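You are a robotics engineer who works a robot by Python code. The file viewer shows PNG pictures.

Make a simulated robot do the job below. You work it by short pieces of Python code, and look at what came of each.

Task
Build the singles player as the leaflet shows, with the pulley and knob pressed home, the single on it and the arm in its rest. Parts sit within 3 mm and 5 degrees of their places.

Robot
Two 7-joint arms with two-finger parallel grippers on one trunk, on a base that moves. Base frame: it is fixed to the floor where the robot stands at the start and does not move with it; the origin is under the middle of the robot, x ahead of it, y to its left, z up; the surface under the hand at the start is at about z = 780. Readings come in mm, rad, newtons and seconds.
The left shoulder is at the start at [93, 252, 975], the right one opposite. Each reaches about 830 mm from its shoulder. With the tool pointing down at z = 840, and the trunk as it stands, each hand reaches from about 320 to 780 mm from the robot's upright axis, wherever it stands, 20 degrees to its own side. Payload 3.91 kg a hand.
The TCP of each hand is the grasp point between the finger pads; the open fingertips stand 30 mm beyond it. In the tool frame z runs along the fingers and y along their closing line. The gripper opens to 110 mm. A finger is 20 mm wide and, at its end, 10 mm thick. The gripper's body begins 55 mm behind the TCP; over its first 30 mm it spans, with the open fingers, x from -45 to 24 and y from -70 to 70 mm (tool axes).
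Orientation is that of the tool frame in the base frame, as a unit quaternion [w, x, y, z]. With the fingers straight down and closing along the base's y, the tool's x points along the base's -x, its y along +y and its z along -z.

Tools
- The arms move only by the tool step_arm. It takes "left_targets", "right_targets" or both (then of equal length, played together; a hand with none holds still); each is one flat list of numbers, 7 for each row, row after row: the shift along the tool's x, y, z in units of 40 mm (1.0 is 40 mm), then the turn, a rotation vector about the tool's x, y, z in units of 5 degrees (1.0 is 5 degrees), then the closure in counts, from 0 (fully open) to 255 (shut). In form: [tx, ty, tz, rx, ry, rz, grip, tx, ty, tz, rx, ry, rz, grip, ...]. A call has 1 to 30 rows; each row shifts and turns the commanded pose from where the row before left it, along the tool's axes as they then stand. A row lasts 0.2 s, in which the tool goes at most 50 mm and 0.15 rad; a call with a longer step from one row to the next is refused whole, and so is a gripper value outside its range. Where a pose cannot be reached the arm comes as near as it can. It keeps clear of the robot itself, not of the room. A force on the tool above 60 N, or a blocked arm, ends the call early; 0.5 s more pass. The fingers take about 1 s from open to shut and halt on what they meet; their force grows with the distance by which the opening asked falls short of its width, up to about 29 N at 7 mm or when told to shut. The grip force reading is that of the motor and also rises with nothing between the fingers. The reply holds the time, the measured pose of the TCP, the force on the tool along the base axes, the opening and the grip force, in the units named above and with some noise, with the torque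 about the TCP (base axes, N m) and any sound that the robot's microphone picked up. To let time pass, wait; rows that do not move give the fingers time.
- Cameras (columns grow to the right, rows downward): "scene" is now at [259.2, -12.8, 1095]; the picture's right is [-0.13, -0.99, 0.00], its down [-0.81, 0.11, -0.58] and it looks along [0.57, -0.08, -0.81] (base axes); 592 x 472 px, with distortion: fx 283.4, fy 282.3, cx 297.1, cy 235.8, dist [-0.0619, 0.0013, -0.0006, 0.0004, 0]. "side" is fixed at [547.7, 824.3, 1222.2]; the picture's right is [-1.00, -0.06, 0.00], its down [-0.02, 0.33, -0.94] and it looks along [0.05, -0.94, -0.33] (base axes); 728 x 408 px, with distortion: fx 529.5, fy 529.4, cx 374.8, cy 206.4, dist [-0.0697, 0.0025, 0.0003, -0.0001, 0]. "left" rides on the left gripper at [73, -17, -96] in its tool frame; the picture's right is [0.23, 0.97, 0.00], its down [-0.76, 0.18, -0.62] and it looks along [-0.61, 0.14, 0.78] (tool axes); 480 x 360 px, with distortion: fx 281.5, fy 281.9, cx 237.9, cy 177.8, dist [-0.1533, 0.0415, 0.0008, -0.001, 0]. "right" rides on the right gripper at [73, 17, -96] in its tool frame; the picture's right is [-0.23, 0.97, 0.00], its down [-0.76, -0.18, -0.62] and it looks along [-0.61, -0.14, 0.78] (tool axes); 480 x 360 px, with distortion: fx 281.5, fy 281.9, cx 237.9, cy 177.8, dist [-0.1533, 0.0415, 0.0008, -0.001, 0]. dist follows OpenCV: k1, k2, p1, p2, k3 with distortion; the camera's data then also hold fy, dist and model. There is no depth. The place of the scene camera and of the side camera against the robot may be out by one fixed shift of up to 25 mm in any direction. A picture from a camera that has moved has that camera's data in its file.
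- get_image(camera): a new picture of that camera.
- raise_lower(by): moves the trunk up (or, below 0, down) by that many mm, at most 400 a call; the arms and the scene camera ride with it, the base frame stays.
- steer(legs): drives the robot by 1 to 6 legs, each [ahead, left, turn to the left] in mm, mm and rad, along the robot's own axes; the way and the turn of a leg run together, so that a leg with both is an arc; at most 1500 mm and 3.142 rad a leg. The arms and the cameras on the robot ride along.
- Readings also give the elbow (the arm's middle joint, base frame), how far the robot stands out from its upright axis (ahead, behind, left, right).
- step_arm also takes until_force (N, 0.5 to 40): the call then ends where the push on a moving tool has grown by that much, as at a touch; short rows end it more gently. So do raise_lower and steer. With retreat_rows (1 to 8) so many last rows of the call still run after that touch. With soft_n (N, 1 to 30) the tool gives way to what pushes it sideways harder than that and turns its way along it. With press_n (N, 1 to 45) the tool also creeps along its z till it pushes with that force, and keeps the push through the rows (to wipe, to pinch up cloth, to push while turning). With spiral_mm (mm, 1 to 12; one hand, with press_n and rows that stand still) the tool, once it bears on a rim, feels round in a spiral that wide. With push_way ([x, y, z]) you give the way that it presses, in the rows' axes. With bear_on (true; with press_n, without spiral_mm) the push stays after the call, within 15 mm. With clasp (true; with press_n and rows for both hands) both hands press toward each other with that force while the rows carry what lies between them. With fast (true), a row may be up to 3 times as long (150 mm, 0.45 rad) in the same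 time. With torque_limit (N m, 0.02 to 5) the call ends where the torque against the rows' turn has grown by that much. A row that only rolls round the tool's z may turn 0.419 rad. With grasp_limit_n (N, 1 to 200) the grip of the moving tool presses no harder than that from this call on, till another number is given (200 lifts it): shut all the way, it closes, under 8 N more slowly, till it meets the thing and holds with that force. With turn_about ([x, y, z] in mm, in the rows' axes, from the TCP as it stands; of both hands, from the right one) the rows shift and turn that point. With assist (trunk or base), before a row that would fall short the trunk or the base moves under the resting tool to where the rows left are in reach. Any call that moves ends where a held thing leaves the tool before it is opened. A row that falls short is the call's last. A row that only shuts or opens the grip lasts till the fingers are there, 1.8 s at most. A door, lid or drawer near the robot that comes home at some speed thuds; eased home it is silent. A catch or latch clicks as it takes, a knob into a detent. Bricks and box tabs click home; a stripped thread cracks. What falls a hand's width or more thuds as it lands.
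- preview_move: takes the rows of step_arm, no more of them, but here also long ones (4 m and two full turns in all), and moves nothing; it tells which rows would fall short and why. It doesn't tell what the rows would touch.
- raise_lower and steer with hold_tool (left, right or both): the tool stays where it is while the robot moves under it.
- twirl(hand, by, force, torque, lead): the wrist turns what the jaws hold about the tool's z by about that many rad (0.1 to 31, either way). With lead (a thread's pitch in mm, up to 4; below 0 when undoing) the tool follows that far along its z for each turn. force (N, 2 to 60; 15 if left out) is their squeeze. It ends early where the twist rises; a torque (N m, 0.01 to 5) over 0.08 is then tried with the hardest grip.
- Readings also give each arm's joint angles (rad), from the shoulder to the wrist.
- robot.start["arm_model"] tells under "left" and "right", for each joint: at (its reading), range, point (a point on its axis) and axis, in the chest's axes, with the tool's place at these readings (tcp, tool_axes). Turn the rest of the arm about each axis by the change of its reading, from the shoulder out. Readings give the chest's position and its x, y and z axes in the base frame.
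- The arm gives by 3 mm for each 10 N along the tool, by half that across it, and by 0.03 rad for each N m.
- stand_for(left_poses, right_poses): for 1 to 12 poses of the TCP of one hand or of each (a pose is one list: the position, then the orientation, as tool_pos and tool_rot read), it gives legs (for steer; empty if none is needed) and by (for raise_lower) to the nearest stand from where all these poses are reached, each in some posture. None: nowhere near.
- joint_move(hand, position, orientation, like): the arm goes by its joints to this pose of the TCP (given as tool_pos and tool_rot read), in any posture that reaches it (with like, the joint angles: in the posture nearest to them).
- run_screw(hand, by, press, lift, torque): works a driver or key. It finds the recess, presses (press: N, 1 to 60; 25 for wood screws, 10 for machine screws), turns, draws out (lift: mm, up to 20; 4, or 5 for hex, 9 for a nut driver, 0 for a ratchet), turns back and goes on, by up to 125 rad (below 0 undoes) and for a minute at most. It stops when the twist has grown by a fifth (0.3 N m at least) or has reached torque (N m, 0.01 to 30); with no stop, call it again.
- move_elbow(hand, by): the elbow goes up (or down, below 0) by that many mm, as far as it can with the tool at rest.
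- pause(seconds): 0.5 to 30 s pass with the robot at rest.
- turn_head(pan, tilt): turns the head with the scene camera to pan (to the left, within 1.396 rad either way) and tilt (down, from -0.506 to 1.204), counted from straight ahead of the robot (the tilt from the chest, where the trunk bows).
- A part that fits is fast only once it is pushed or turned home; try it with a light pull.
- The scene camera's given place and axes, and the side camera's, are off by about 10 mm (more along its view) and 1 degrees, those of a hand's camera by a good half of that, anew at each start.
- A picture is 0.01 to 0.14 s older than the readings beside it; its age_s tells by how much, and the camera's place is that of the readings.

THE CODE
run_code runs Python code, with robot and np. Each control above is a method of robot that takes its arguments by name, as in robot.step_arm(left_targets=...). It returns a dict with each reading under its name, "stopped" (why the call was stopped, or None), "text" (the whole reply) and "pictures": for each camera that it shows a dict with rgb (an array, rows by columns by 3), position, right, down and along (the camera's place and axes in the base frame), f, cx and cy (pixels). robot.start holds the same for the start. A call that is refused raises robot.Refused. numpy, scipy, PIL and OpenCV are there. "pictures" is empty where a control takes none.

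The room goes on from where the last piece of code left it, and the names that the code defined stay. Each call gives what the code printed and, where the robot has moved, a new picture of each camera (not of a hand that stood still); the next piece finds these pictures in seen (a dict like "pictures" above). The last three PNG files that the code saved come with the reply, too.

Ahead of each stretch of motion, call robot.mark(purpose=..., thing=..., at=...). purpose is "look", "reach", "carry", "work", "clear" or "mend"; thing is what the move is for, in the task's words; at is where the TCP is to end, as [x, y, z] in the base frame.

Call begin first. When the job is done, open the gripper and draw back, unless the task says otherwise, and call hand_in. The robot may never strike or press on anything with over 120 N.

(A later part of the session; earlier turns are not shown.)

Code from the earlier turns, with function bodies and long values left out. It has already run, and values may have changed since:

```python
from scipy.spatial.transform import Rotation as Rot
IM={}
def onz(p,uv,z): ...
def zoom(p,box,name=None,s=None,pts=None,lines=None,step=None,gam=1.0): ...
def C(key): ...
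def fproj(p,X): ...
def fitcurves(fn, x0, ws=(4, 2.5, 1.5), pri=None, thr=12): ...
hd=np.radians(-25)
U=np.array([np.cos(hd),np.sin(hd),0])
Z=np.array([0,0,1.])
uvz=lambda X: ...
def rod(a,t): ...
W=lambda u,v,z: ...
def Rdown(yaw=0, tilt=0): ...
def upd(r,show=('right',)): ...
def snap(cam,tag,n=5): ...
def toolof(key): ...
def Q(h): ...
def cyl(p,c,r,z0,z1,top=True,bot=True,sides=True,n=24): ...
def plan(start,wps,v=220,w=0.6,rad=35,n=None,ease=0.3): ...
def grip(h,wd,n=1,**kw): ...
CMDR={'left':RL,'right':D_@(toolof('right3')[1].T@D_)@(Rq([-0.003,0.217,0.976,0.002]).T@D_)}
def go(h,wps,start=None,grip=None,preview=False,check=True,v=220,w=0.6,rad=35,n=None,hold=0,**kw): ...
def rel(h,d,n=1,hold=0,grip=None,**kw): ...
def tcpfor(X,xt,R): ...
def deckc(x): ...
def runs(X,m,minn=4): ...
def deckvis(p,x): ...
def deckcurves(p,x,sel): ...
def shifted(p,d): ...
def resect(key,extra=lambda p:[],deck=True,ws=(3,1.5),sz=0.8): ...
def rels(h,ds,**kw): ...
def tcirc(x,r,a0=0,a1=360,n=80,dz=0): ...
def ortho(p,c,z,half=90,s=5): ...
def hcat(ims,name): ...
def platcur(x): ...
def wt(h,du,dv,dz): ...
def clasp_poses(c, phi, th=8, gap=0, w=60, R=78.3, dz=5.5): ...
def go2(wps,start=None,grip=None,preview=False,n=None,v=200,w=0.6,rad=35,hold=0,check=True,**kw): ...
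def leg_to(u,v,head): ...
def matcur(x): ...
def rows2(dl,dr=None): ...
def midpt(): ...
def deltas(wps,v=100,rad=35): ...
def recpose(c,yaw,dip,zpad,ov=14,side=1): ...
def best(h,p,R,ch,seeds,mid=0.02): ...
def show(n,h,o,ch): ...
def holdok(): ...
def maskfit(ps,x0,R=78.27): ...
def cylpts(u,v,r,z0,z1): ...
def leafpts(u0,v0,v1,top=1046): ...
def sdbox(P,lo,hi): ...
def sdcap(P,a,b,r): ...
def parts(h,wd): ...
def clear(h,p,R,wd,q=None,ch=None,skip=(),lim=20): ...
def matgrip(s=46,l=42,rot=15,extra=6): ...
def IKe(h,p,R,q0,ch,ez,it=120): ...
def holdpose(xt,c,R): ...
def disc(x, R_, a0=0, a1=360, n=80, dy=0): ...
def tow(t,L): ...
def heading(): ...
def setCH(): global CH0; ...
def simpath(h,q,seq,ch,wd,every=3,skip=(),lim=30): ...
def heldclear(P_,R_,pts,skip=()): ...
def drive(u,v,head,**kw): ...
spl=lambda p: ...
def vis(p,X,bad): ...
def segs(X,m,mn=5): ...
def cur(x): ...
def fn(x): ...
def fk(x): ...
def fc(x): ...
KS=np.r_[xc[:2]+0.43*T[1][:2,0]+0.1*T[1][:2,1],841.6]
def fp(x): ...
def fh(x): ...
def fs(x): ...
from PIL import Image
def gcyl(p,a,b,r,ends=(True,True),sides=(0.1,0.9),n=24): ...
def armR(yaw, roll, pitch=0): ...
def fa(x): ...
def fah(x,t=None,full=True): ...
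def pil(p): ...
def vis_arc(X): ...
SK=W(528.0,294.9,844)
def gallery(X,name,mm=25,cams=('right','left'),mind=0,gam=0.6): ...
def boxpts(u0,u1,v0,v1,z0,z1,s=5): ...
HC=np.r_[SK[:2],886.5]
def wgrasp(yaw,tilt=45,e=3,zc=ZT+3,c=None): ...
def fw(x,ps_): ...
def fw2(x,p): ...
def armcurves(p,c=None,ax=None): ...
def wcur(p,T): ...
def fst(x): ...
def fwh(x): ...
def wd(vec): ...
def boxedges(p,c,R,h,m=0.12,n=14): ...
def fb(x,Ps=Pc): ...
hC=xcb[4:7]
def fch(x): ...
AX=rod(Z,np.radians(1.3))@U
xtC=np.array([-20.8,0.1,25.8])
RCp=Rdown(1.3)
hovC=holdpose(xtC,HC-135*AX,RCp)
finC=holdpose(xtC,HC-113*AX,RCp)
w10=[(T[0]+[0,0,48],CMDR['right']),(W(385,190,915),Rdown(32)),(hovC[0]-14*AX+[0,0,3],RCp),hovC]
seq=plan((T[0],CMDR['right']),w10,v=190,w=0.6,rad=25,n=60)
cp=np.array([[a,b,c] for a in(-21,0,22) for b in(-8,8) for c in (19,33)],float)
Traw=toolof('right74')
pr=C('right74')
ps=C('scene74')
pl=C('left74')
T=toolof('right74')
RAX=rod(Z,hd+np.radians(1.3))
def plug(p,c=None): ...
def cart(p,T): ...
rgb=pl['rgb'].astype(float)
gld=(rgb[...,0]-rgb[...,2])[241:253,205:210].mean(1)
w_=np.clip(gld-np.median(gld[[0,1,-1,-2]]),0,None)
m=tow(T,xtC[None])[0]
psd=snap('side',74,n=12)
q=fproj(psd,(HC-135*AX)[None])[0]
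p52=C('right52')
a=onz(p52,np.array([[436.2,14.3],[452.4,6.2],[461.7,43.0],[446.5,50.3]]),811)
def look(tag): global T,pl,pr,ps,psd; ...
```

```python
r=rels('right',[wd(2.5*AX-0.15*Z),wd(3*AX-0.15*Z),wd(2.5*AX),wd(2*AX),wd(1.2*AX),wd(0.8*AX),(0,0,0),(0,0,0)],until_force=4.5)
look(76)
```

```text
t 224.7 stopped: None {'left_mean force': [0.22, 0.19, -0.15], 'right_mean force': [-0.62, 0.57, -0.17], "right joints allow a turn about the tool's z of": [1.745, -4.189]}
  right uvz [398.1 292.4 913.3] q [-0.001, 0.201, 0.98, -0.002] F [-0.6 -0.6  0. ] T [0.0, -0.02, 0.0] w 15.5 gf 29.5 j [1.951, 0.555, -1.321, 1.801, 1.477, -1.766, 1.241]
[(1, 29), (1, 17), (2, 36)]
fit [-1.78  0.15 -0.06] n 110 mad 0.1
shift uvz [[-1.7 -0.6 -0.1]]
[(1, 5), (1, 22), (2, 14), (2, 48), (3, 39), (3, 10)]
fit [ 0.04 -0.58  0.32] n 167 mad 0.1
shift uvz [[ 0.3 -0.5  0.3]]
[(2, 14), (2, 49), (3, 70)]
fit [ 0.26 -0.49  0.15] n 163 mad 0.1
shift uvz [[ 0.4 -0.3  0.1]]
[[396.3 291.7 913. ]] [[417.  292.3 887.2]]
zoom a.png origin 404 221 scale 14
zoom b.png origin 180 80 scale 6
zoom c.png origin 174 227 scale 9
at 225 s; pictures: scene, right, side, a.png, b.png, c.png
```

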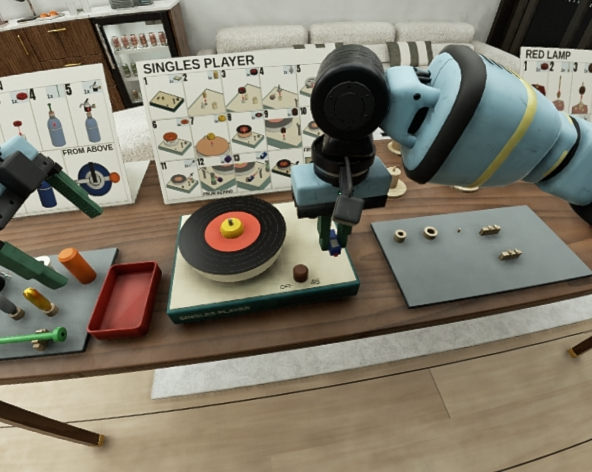

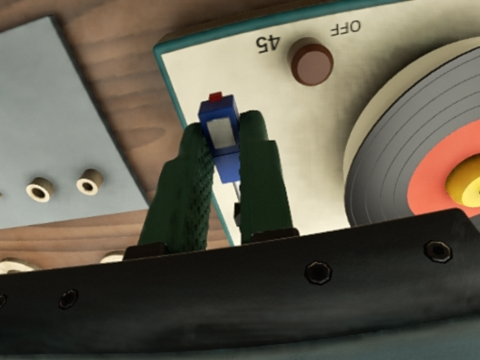

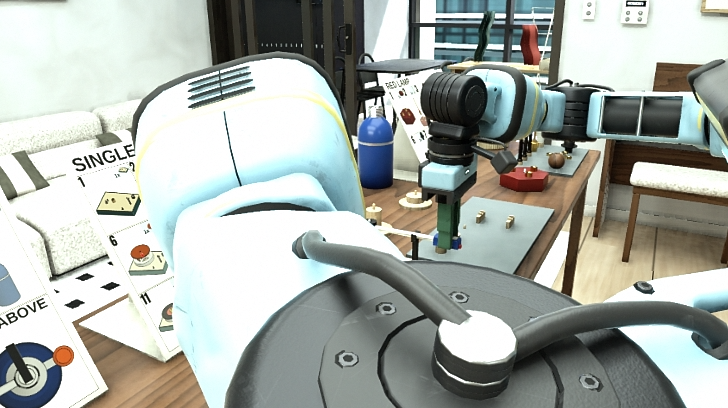

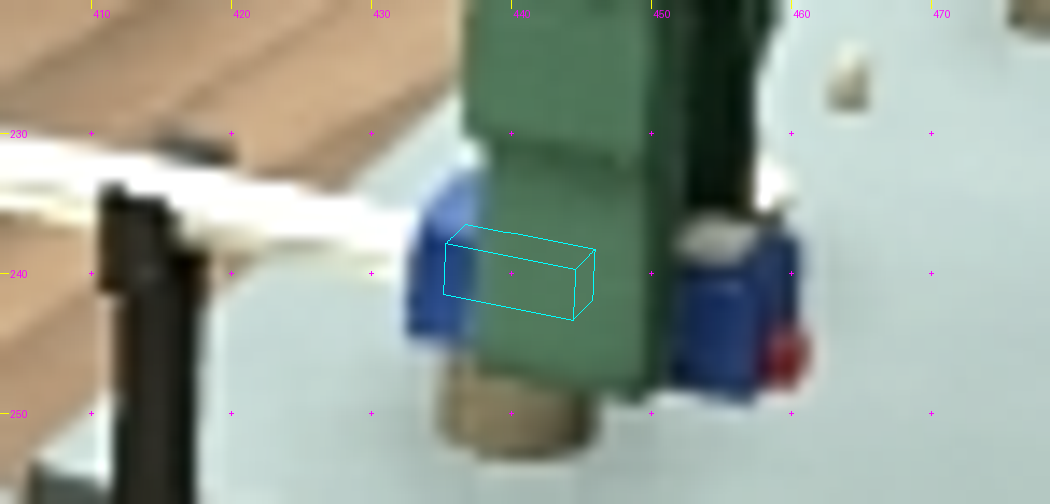

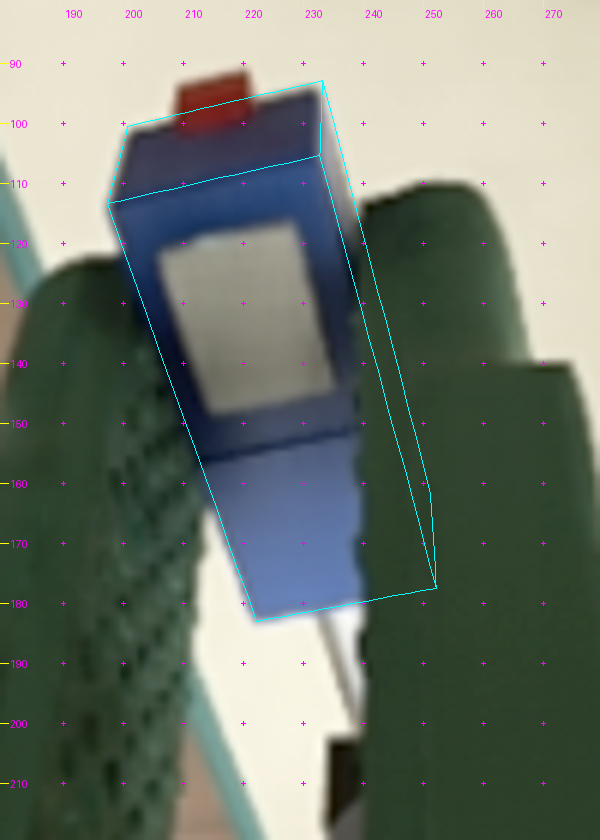

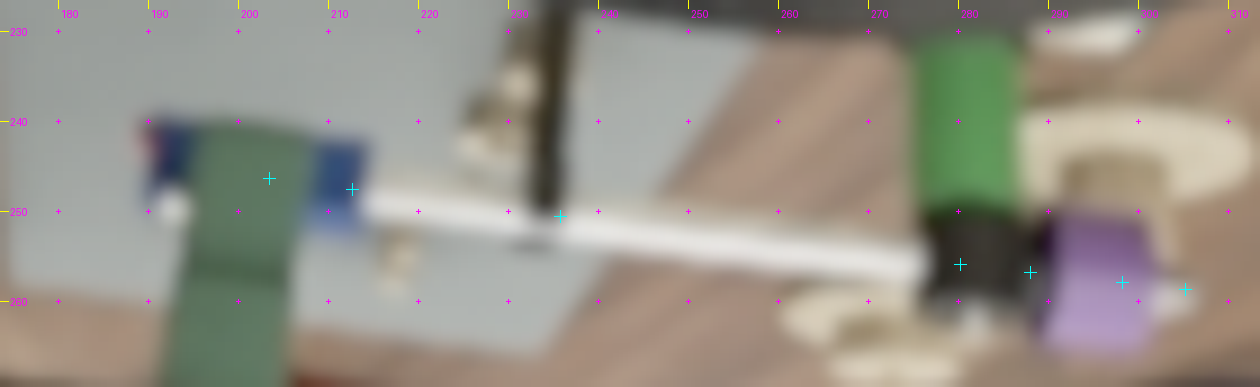

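```python
p0=T[0]; pe=W(425,185,990)
robot.mark(purpose='clear',thing='cartridge',at=[float(a) for a in pe])
grip('right',34)
r=go('right',[(p0+[0,0,58],CMDR['right']),(pe,CMDR['right'])],start=p0,v=160,rad=25)
for c_ in ('right','scene','left','side'): snap(c_,77,n=8)
for c_ in ('right','scene','left'): resect(c_+'77')
pr,ps,pl,psd=[C(c_+'77') for c_ in ('right','scene','left','side')]
def model(p):
    return gcyl(p,HC-9.8*Z,HC+9.8*Z,10.86)+gcyl(p,HC+13.5*AX,HC+31.4*AX,12.9)+gcyl(p,HC-11*AX,HC-113*AX,4,ends=(False,False))+[(p,l) for _,l in boxedges(p,HC-132.8*AX,RAX,hC,m=0)]+cyl(p,SK,10.86,846.3,876.5,top=False)+cyl(p,KS,12,829,845.5)
zoom(pr,(270,0,480,230),'a.png',s=5,gam=0.7,lines=[fproj(pr,l) for _,l in model(pr)])
zoom(ps,(160,160,370,330),'b.png',s=5,gam=0.7)
q=fproj(pl,(HC-135*AX)[None])[0]
zoom(pl,(int(q[0]-25),int(q[1]-18),int(q[0]+115),int(q[1]+25)),'c.png',s=9,gam=0.6,lines=[fproj(pl,l) for _,l in model(pl)])
```

```text
t 225.4 stopped: None {'left_mean force': [0.02, 0.19, 0.4], 'right_mean force': [0.1, 0.23, 0.32], "right joints allow a turn about the tool's z of": [1.745, -4.189]}
  right uvz [397.4 292.  912.9] q [0.0, 0.205, 0.979, -0.003] F [ 0.  -0.3 -0.6] T [-0.03, -0.01, 0.0] w 33.6 gf 0.1 j [1.951, 0.555, -1.321, 1.798, 1.477, -1.766, 1.248]
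t 227.7 stopped: None {"right joints allow a turn about the tool's z of": [1.92, -3.84]}
  right uvz [426.8 185.3 989.9] q [0.0, 0.205, 0.979, -0.002] F [-0.2 -0.6 -0.6] T [-0.02, -0.01, 0.0] w 33.6 gf 0.0 j [2.157, 0.78, -1.358, 1.731, 1.644, -1.813, 0.993]
[(1, 60)]
fit [-0.11 -0.26 -0.03] n 90 mad 0.06
shift uvz [[ 0.  -0.3 -0. ]]
[(1, 59), (2, 70), (3, 39), (3, 9)]
fit [ 0.04 -0.63  0.28] n 207 mad 0.1
shift uvz [[ 0.3 -0.6  0.3]]
[(2, 70), (3, 70)]
fit [ 0.3  -0.45  0.12] n 170 mad 0.1
shift uvz [[ 0.5 -0.3  0.1]]
zoom a.png origin 270 0 scale 5
zoom b.png origin 160 160 scale 5
zoom c.png origin 174 227 scale 9
at 228 s; pictures: scene, right, side, a.png, b.png, c.png
```

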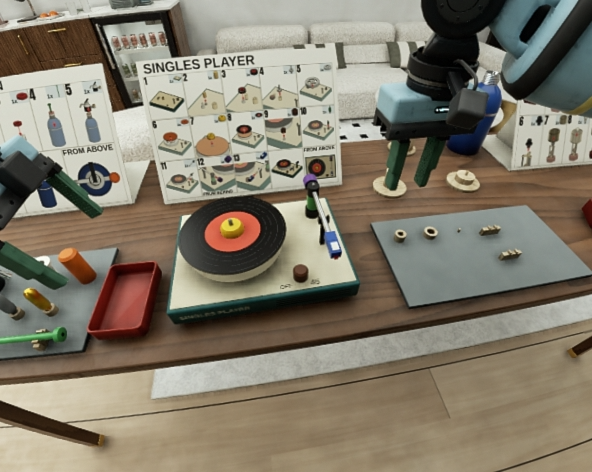

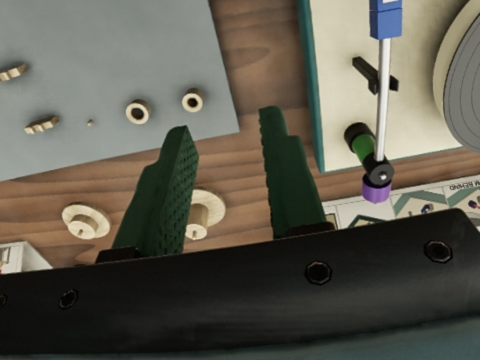

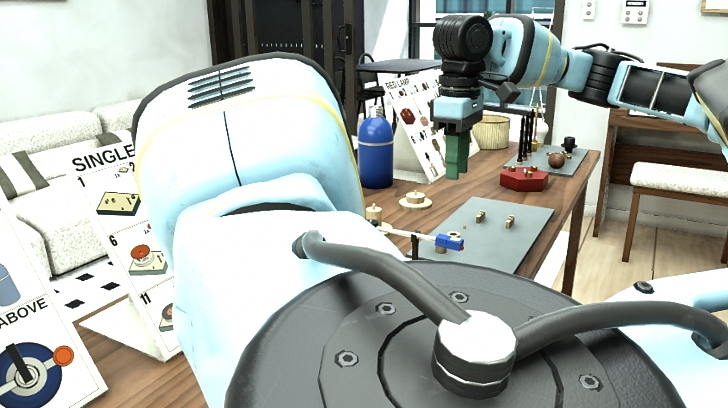

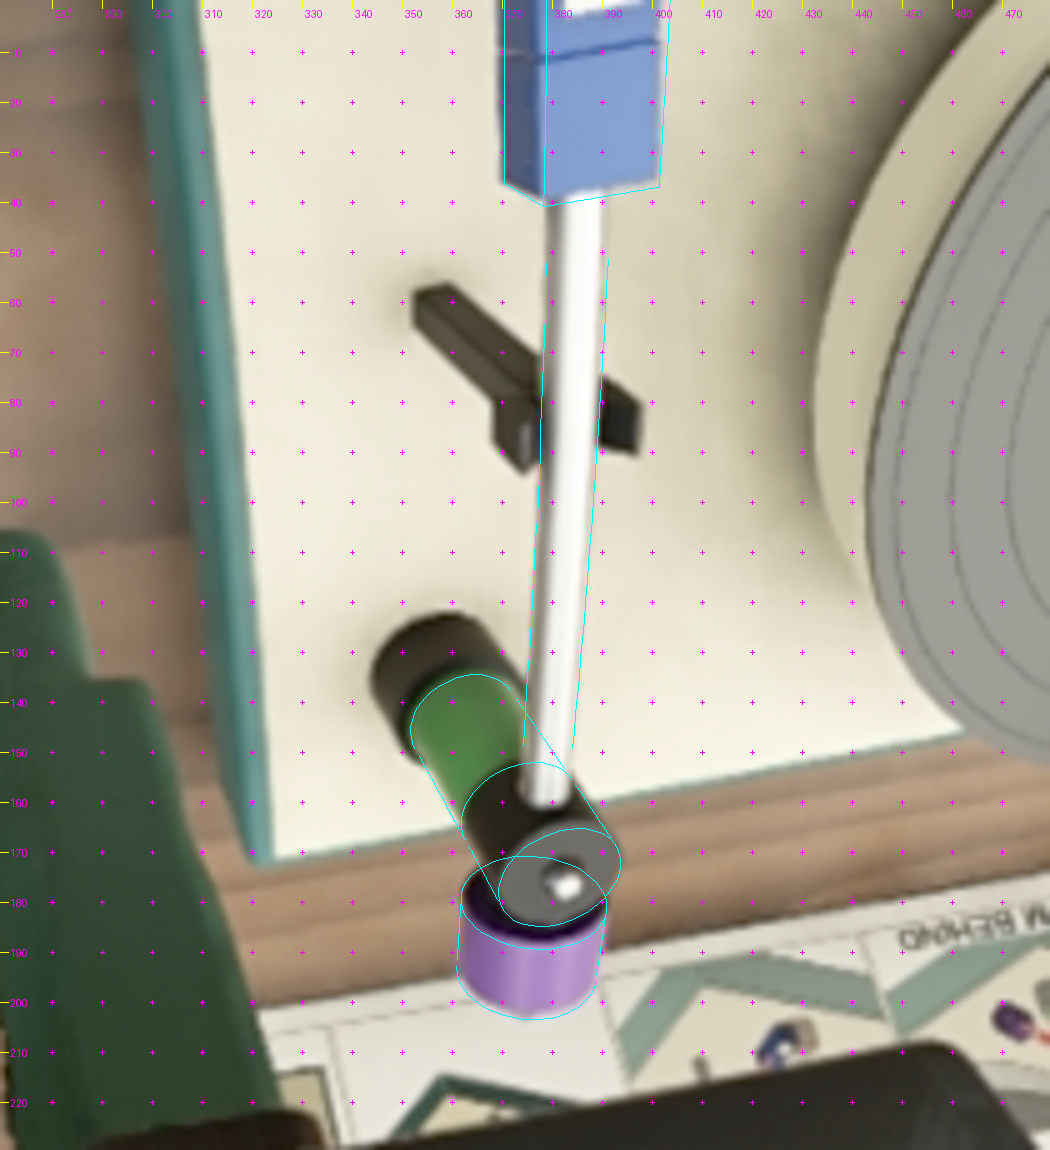

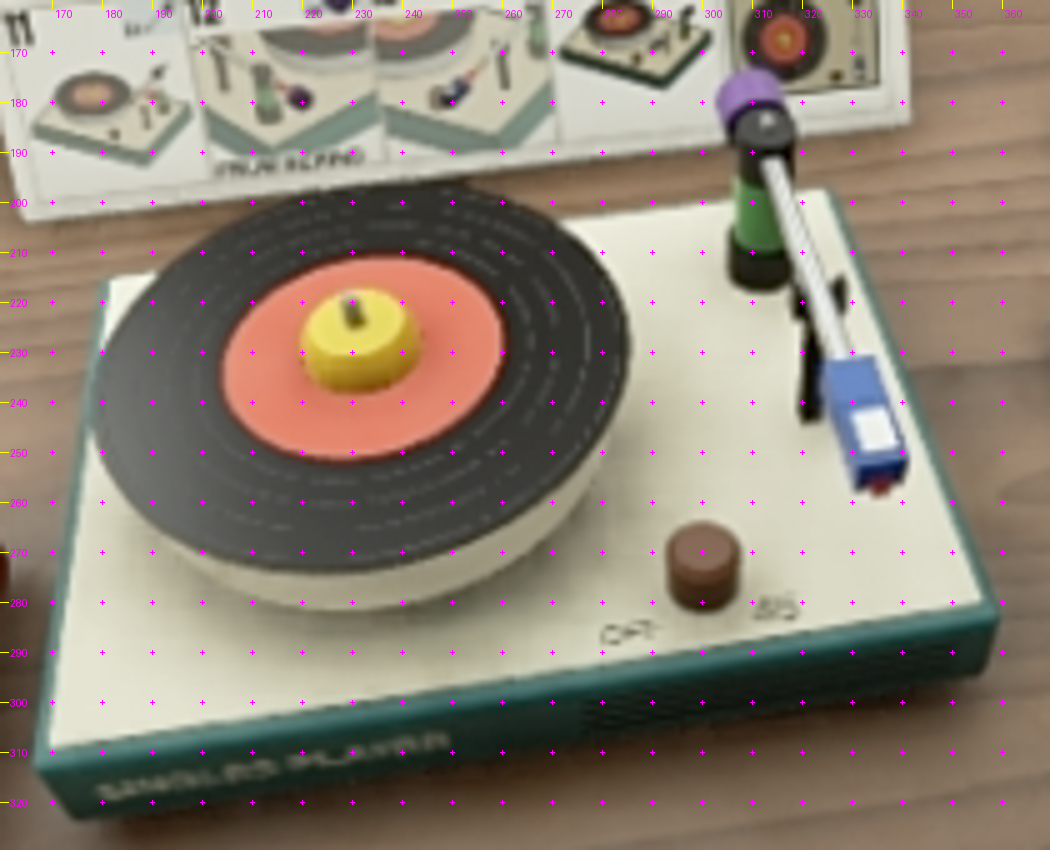

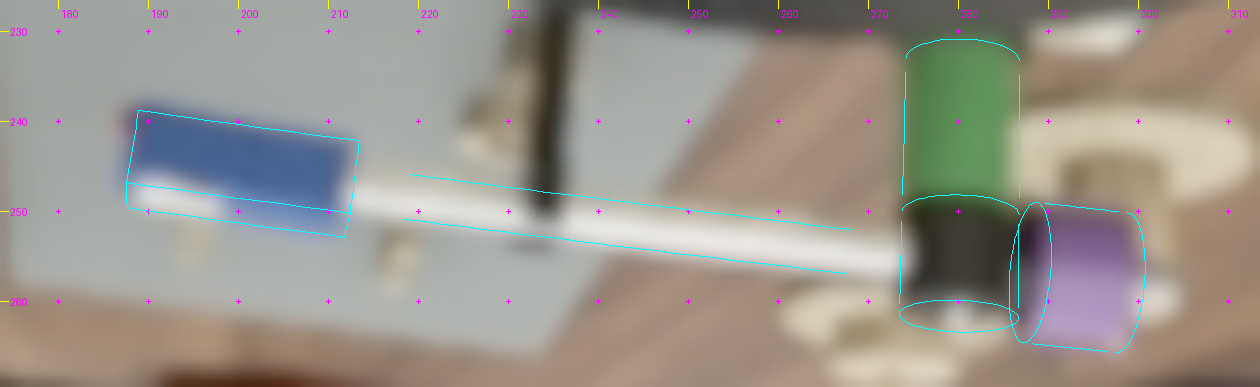

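```python
def fitcart(tag):
    Ps=[C(c_+str(tag)) for c_ in ('right','scene','left','side')]
    c0=HC-133.5*AX
    K=[[k for k,l in boxedges(p,c0,RAX,hC+[2,2,2])] for p in Ps]
    K[0]=[k for k in K[0] if not (k[0] in(1,2) and k[1]==-1)]
    def f(x):
        R=RAX@Rot.from_rotvec(np.radians(x[3:6])).as_matrix(); o=[]
        for i,p in enumerate(Ps):
            c=c0+RAX@np.array(x[:3])+(RAX@np.array([x[6],0,x[7]]) if i==3 else 0)
            for k in K[i]:
                a,b=[j for j in range(3) if j!=k[0]]; L=np.zeros((14,3)); L[:,a]=k[1]*hC[a]; L[:,b]=k[2]*hC[b]
                L[:,k[0]]=np.linspace(0.1 if (i==0 and k[0]==0) else -.85,.85,14)*hC[k[0]]; o.append((p,c+L@R.T))
        return o
    return fitcurves(f,[0]*8,ws=(2,1.5,1),thr=5,pri=[(6,0,3),(7,0,3)]),f
x1,f1=fitcart(77)
r=upd(robot.pause(seconds=5),())
for c_ in ('right','scene','left','side'): snap(c_,78,n=8)
for c_ in ('right','scene','left'): resect(c_+'78')
x2,f2=fitcart(78)
for c_,b in (('right',(350,0,420,210)),('scene',(295,168,345,262))):
    a_=IM[c_+'77']['rgb'][b[1]:b[3],b[0]:b[2]].astype(float); b_=IM[c_+'78']['rgb'][b[1]:b[3],b[0]:b[2]].astype(float); print(c_,np.abs(a_-b_).mean().round(2),np.abs(a_-b_).max())
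psd=C('side78'); zoom(psd,(405,222,475,258),'a.png',s=16,gam=0.9)
Image.fromarray(C('right68')['rgb'].astype('uint8')).crop((0,0,370,135)).resize((1480,540),Image.BICUBIC).save('b.png')
o=Image.new('RGB',(1456,408)); o.paste(Image.fromarray(IM['side0']['rgb'].astype('uint8')),(0,0)); o.paste(Image.fromarray(IM['side78']['rgb'].astype('uint8')),(728,0)); o.save('c.png')
```

```text
fit [-0.05 -0.69 -0.98 -0.5  -3.17  0.5   0.02  0.03] n 389 mad 0.19
t 232.7 stopped: None {'left_mean force': [0.09, -0.07, 0.06], 'right_mean force': [-0.11, 0.01, -0.01]}
[(1, 60)]
fit [-0.06 -0.14 -0.02] n 90 mad 0.03
shift uvz [[ 0.  -0.2 -0. ]]
[(1, 59), (2, 70), (3, 39), (3, 9)]
fit [ 0.07 -0.62  0.27] n 207 mad 0.09
shift uvz [[ 0.3 -0.5  0.3]]
[(2, 70), (3, 70)]
fit [ 0.26 -0.45  0.13] n 170 mad 0.11
shift uvz [[ 0.4 -0.3  0.1]]
fit [ 0.03 -0.7  -0.99 -0.6  -3.21  0.6  -0.06  0.05] n 387 mad 0.19
right 2.23 48.0
scene 0.52 22.0
zoom a.png origin 405 222 scale 16
at 233 s; pictures: scene, side, a.png, b.png, c.png
```

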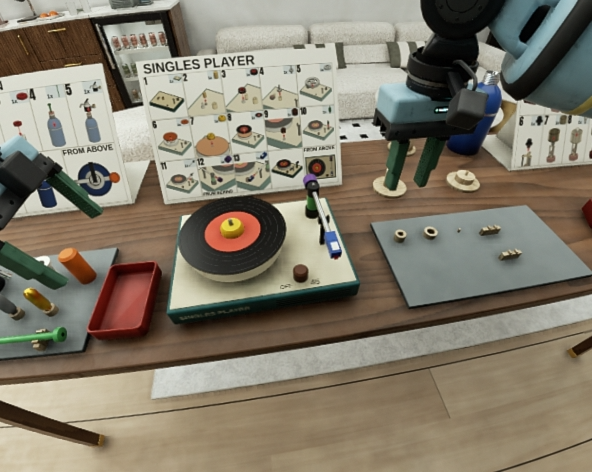

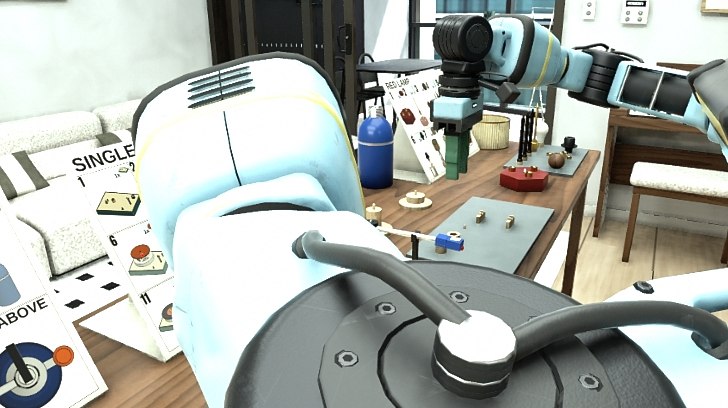

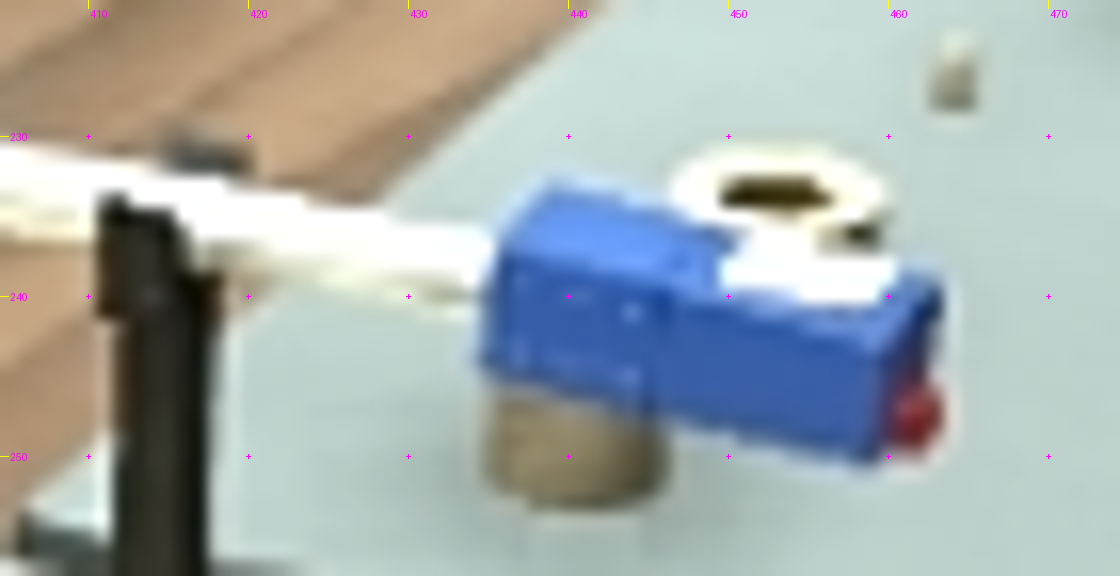

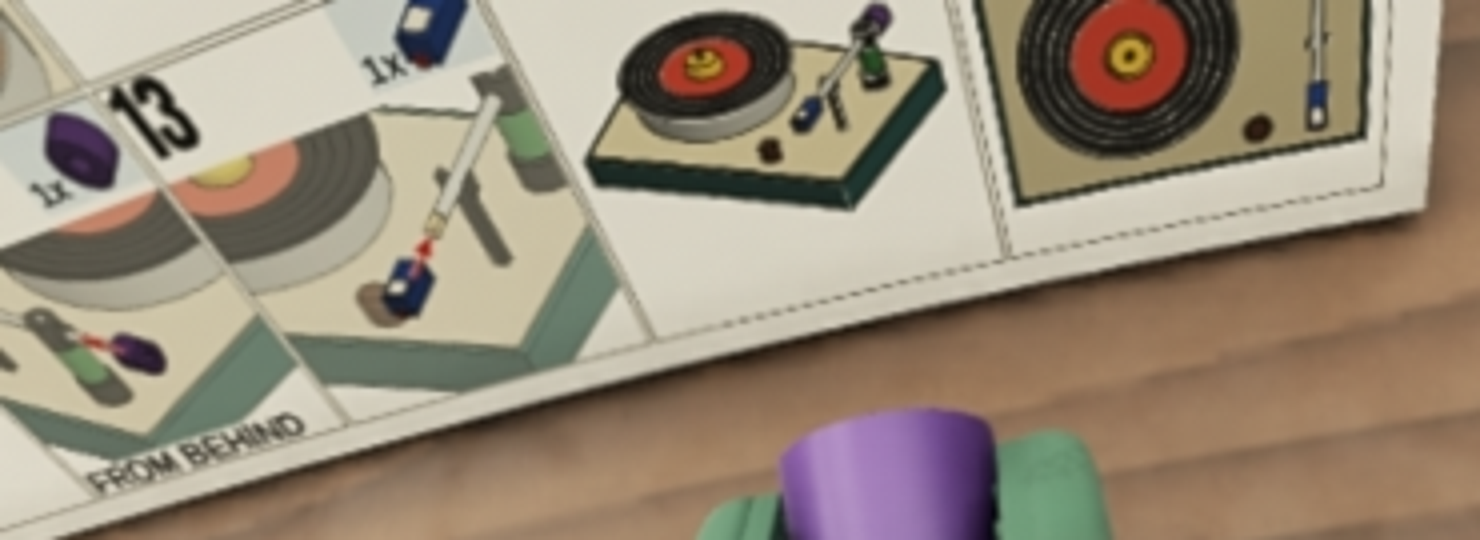

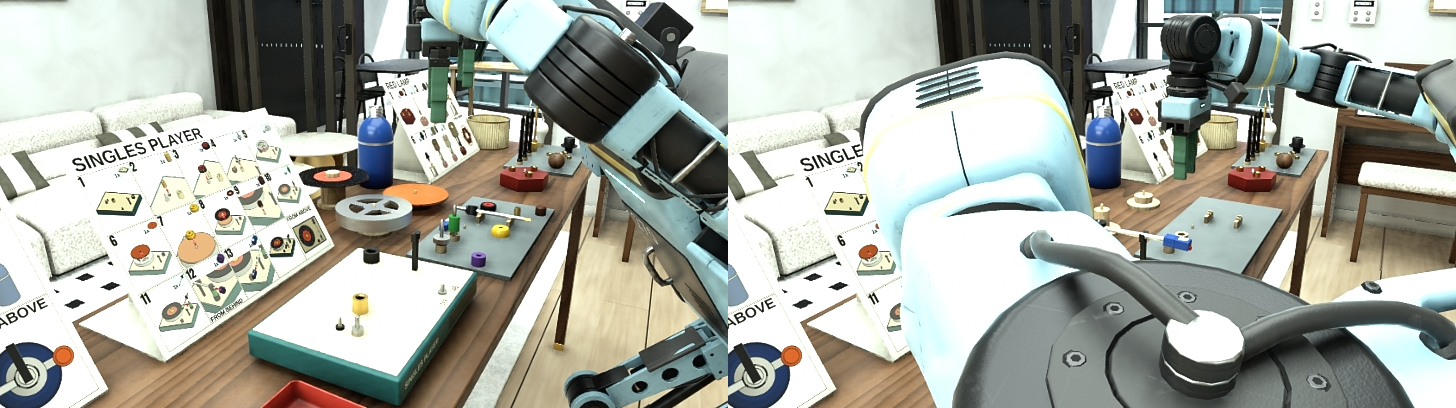

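Request:
hand_in()

```text
Handed in.
```

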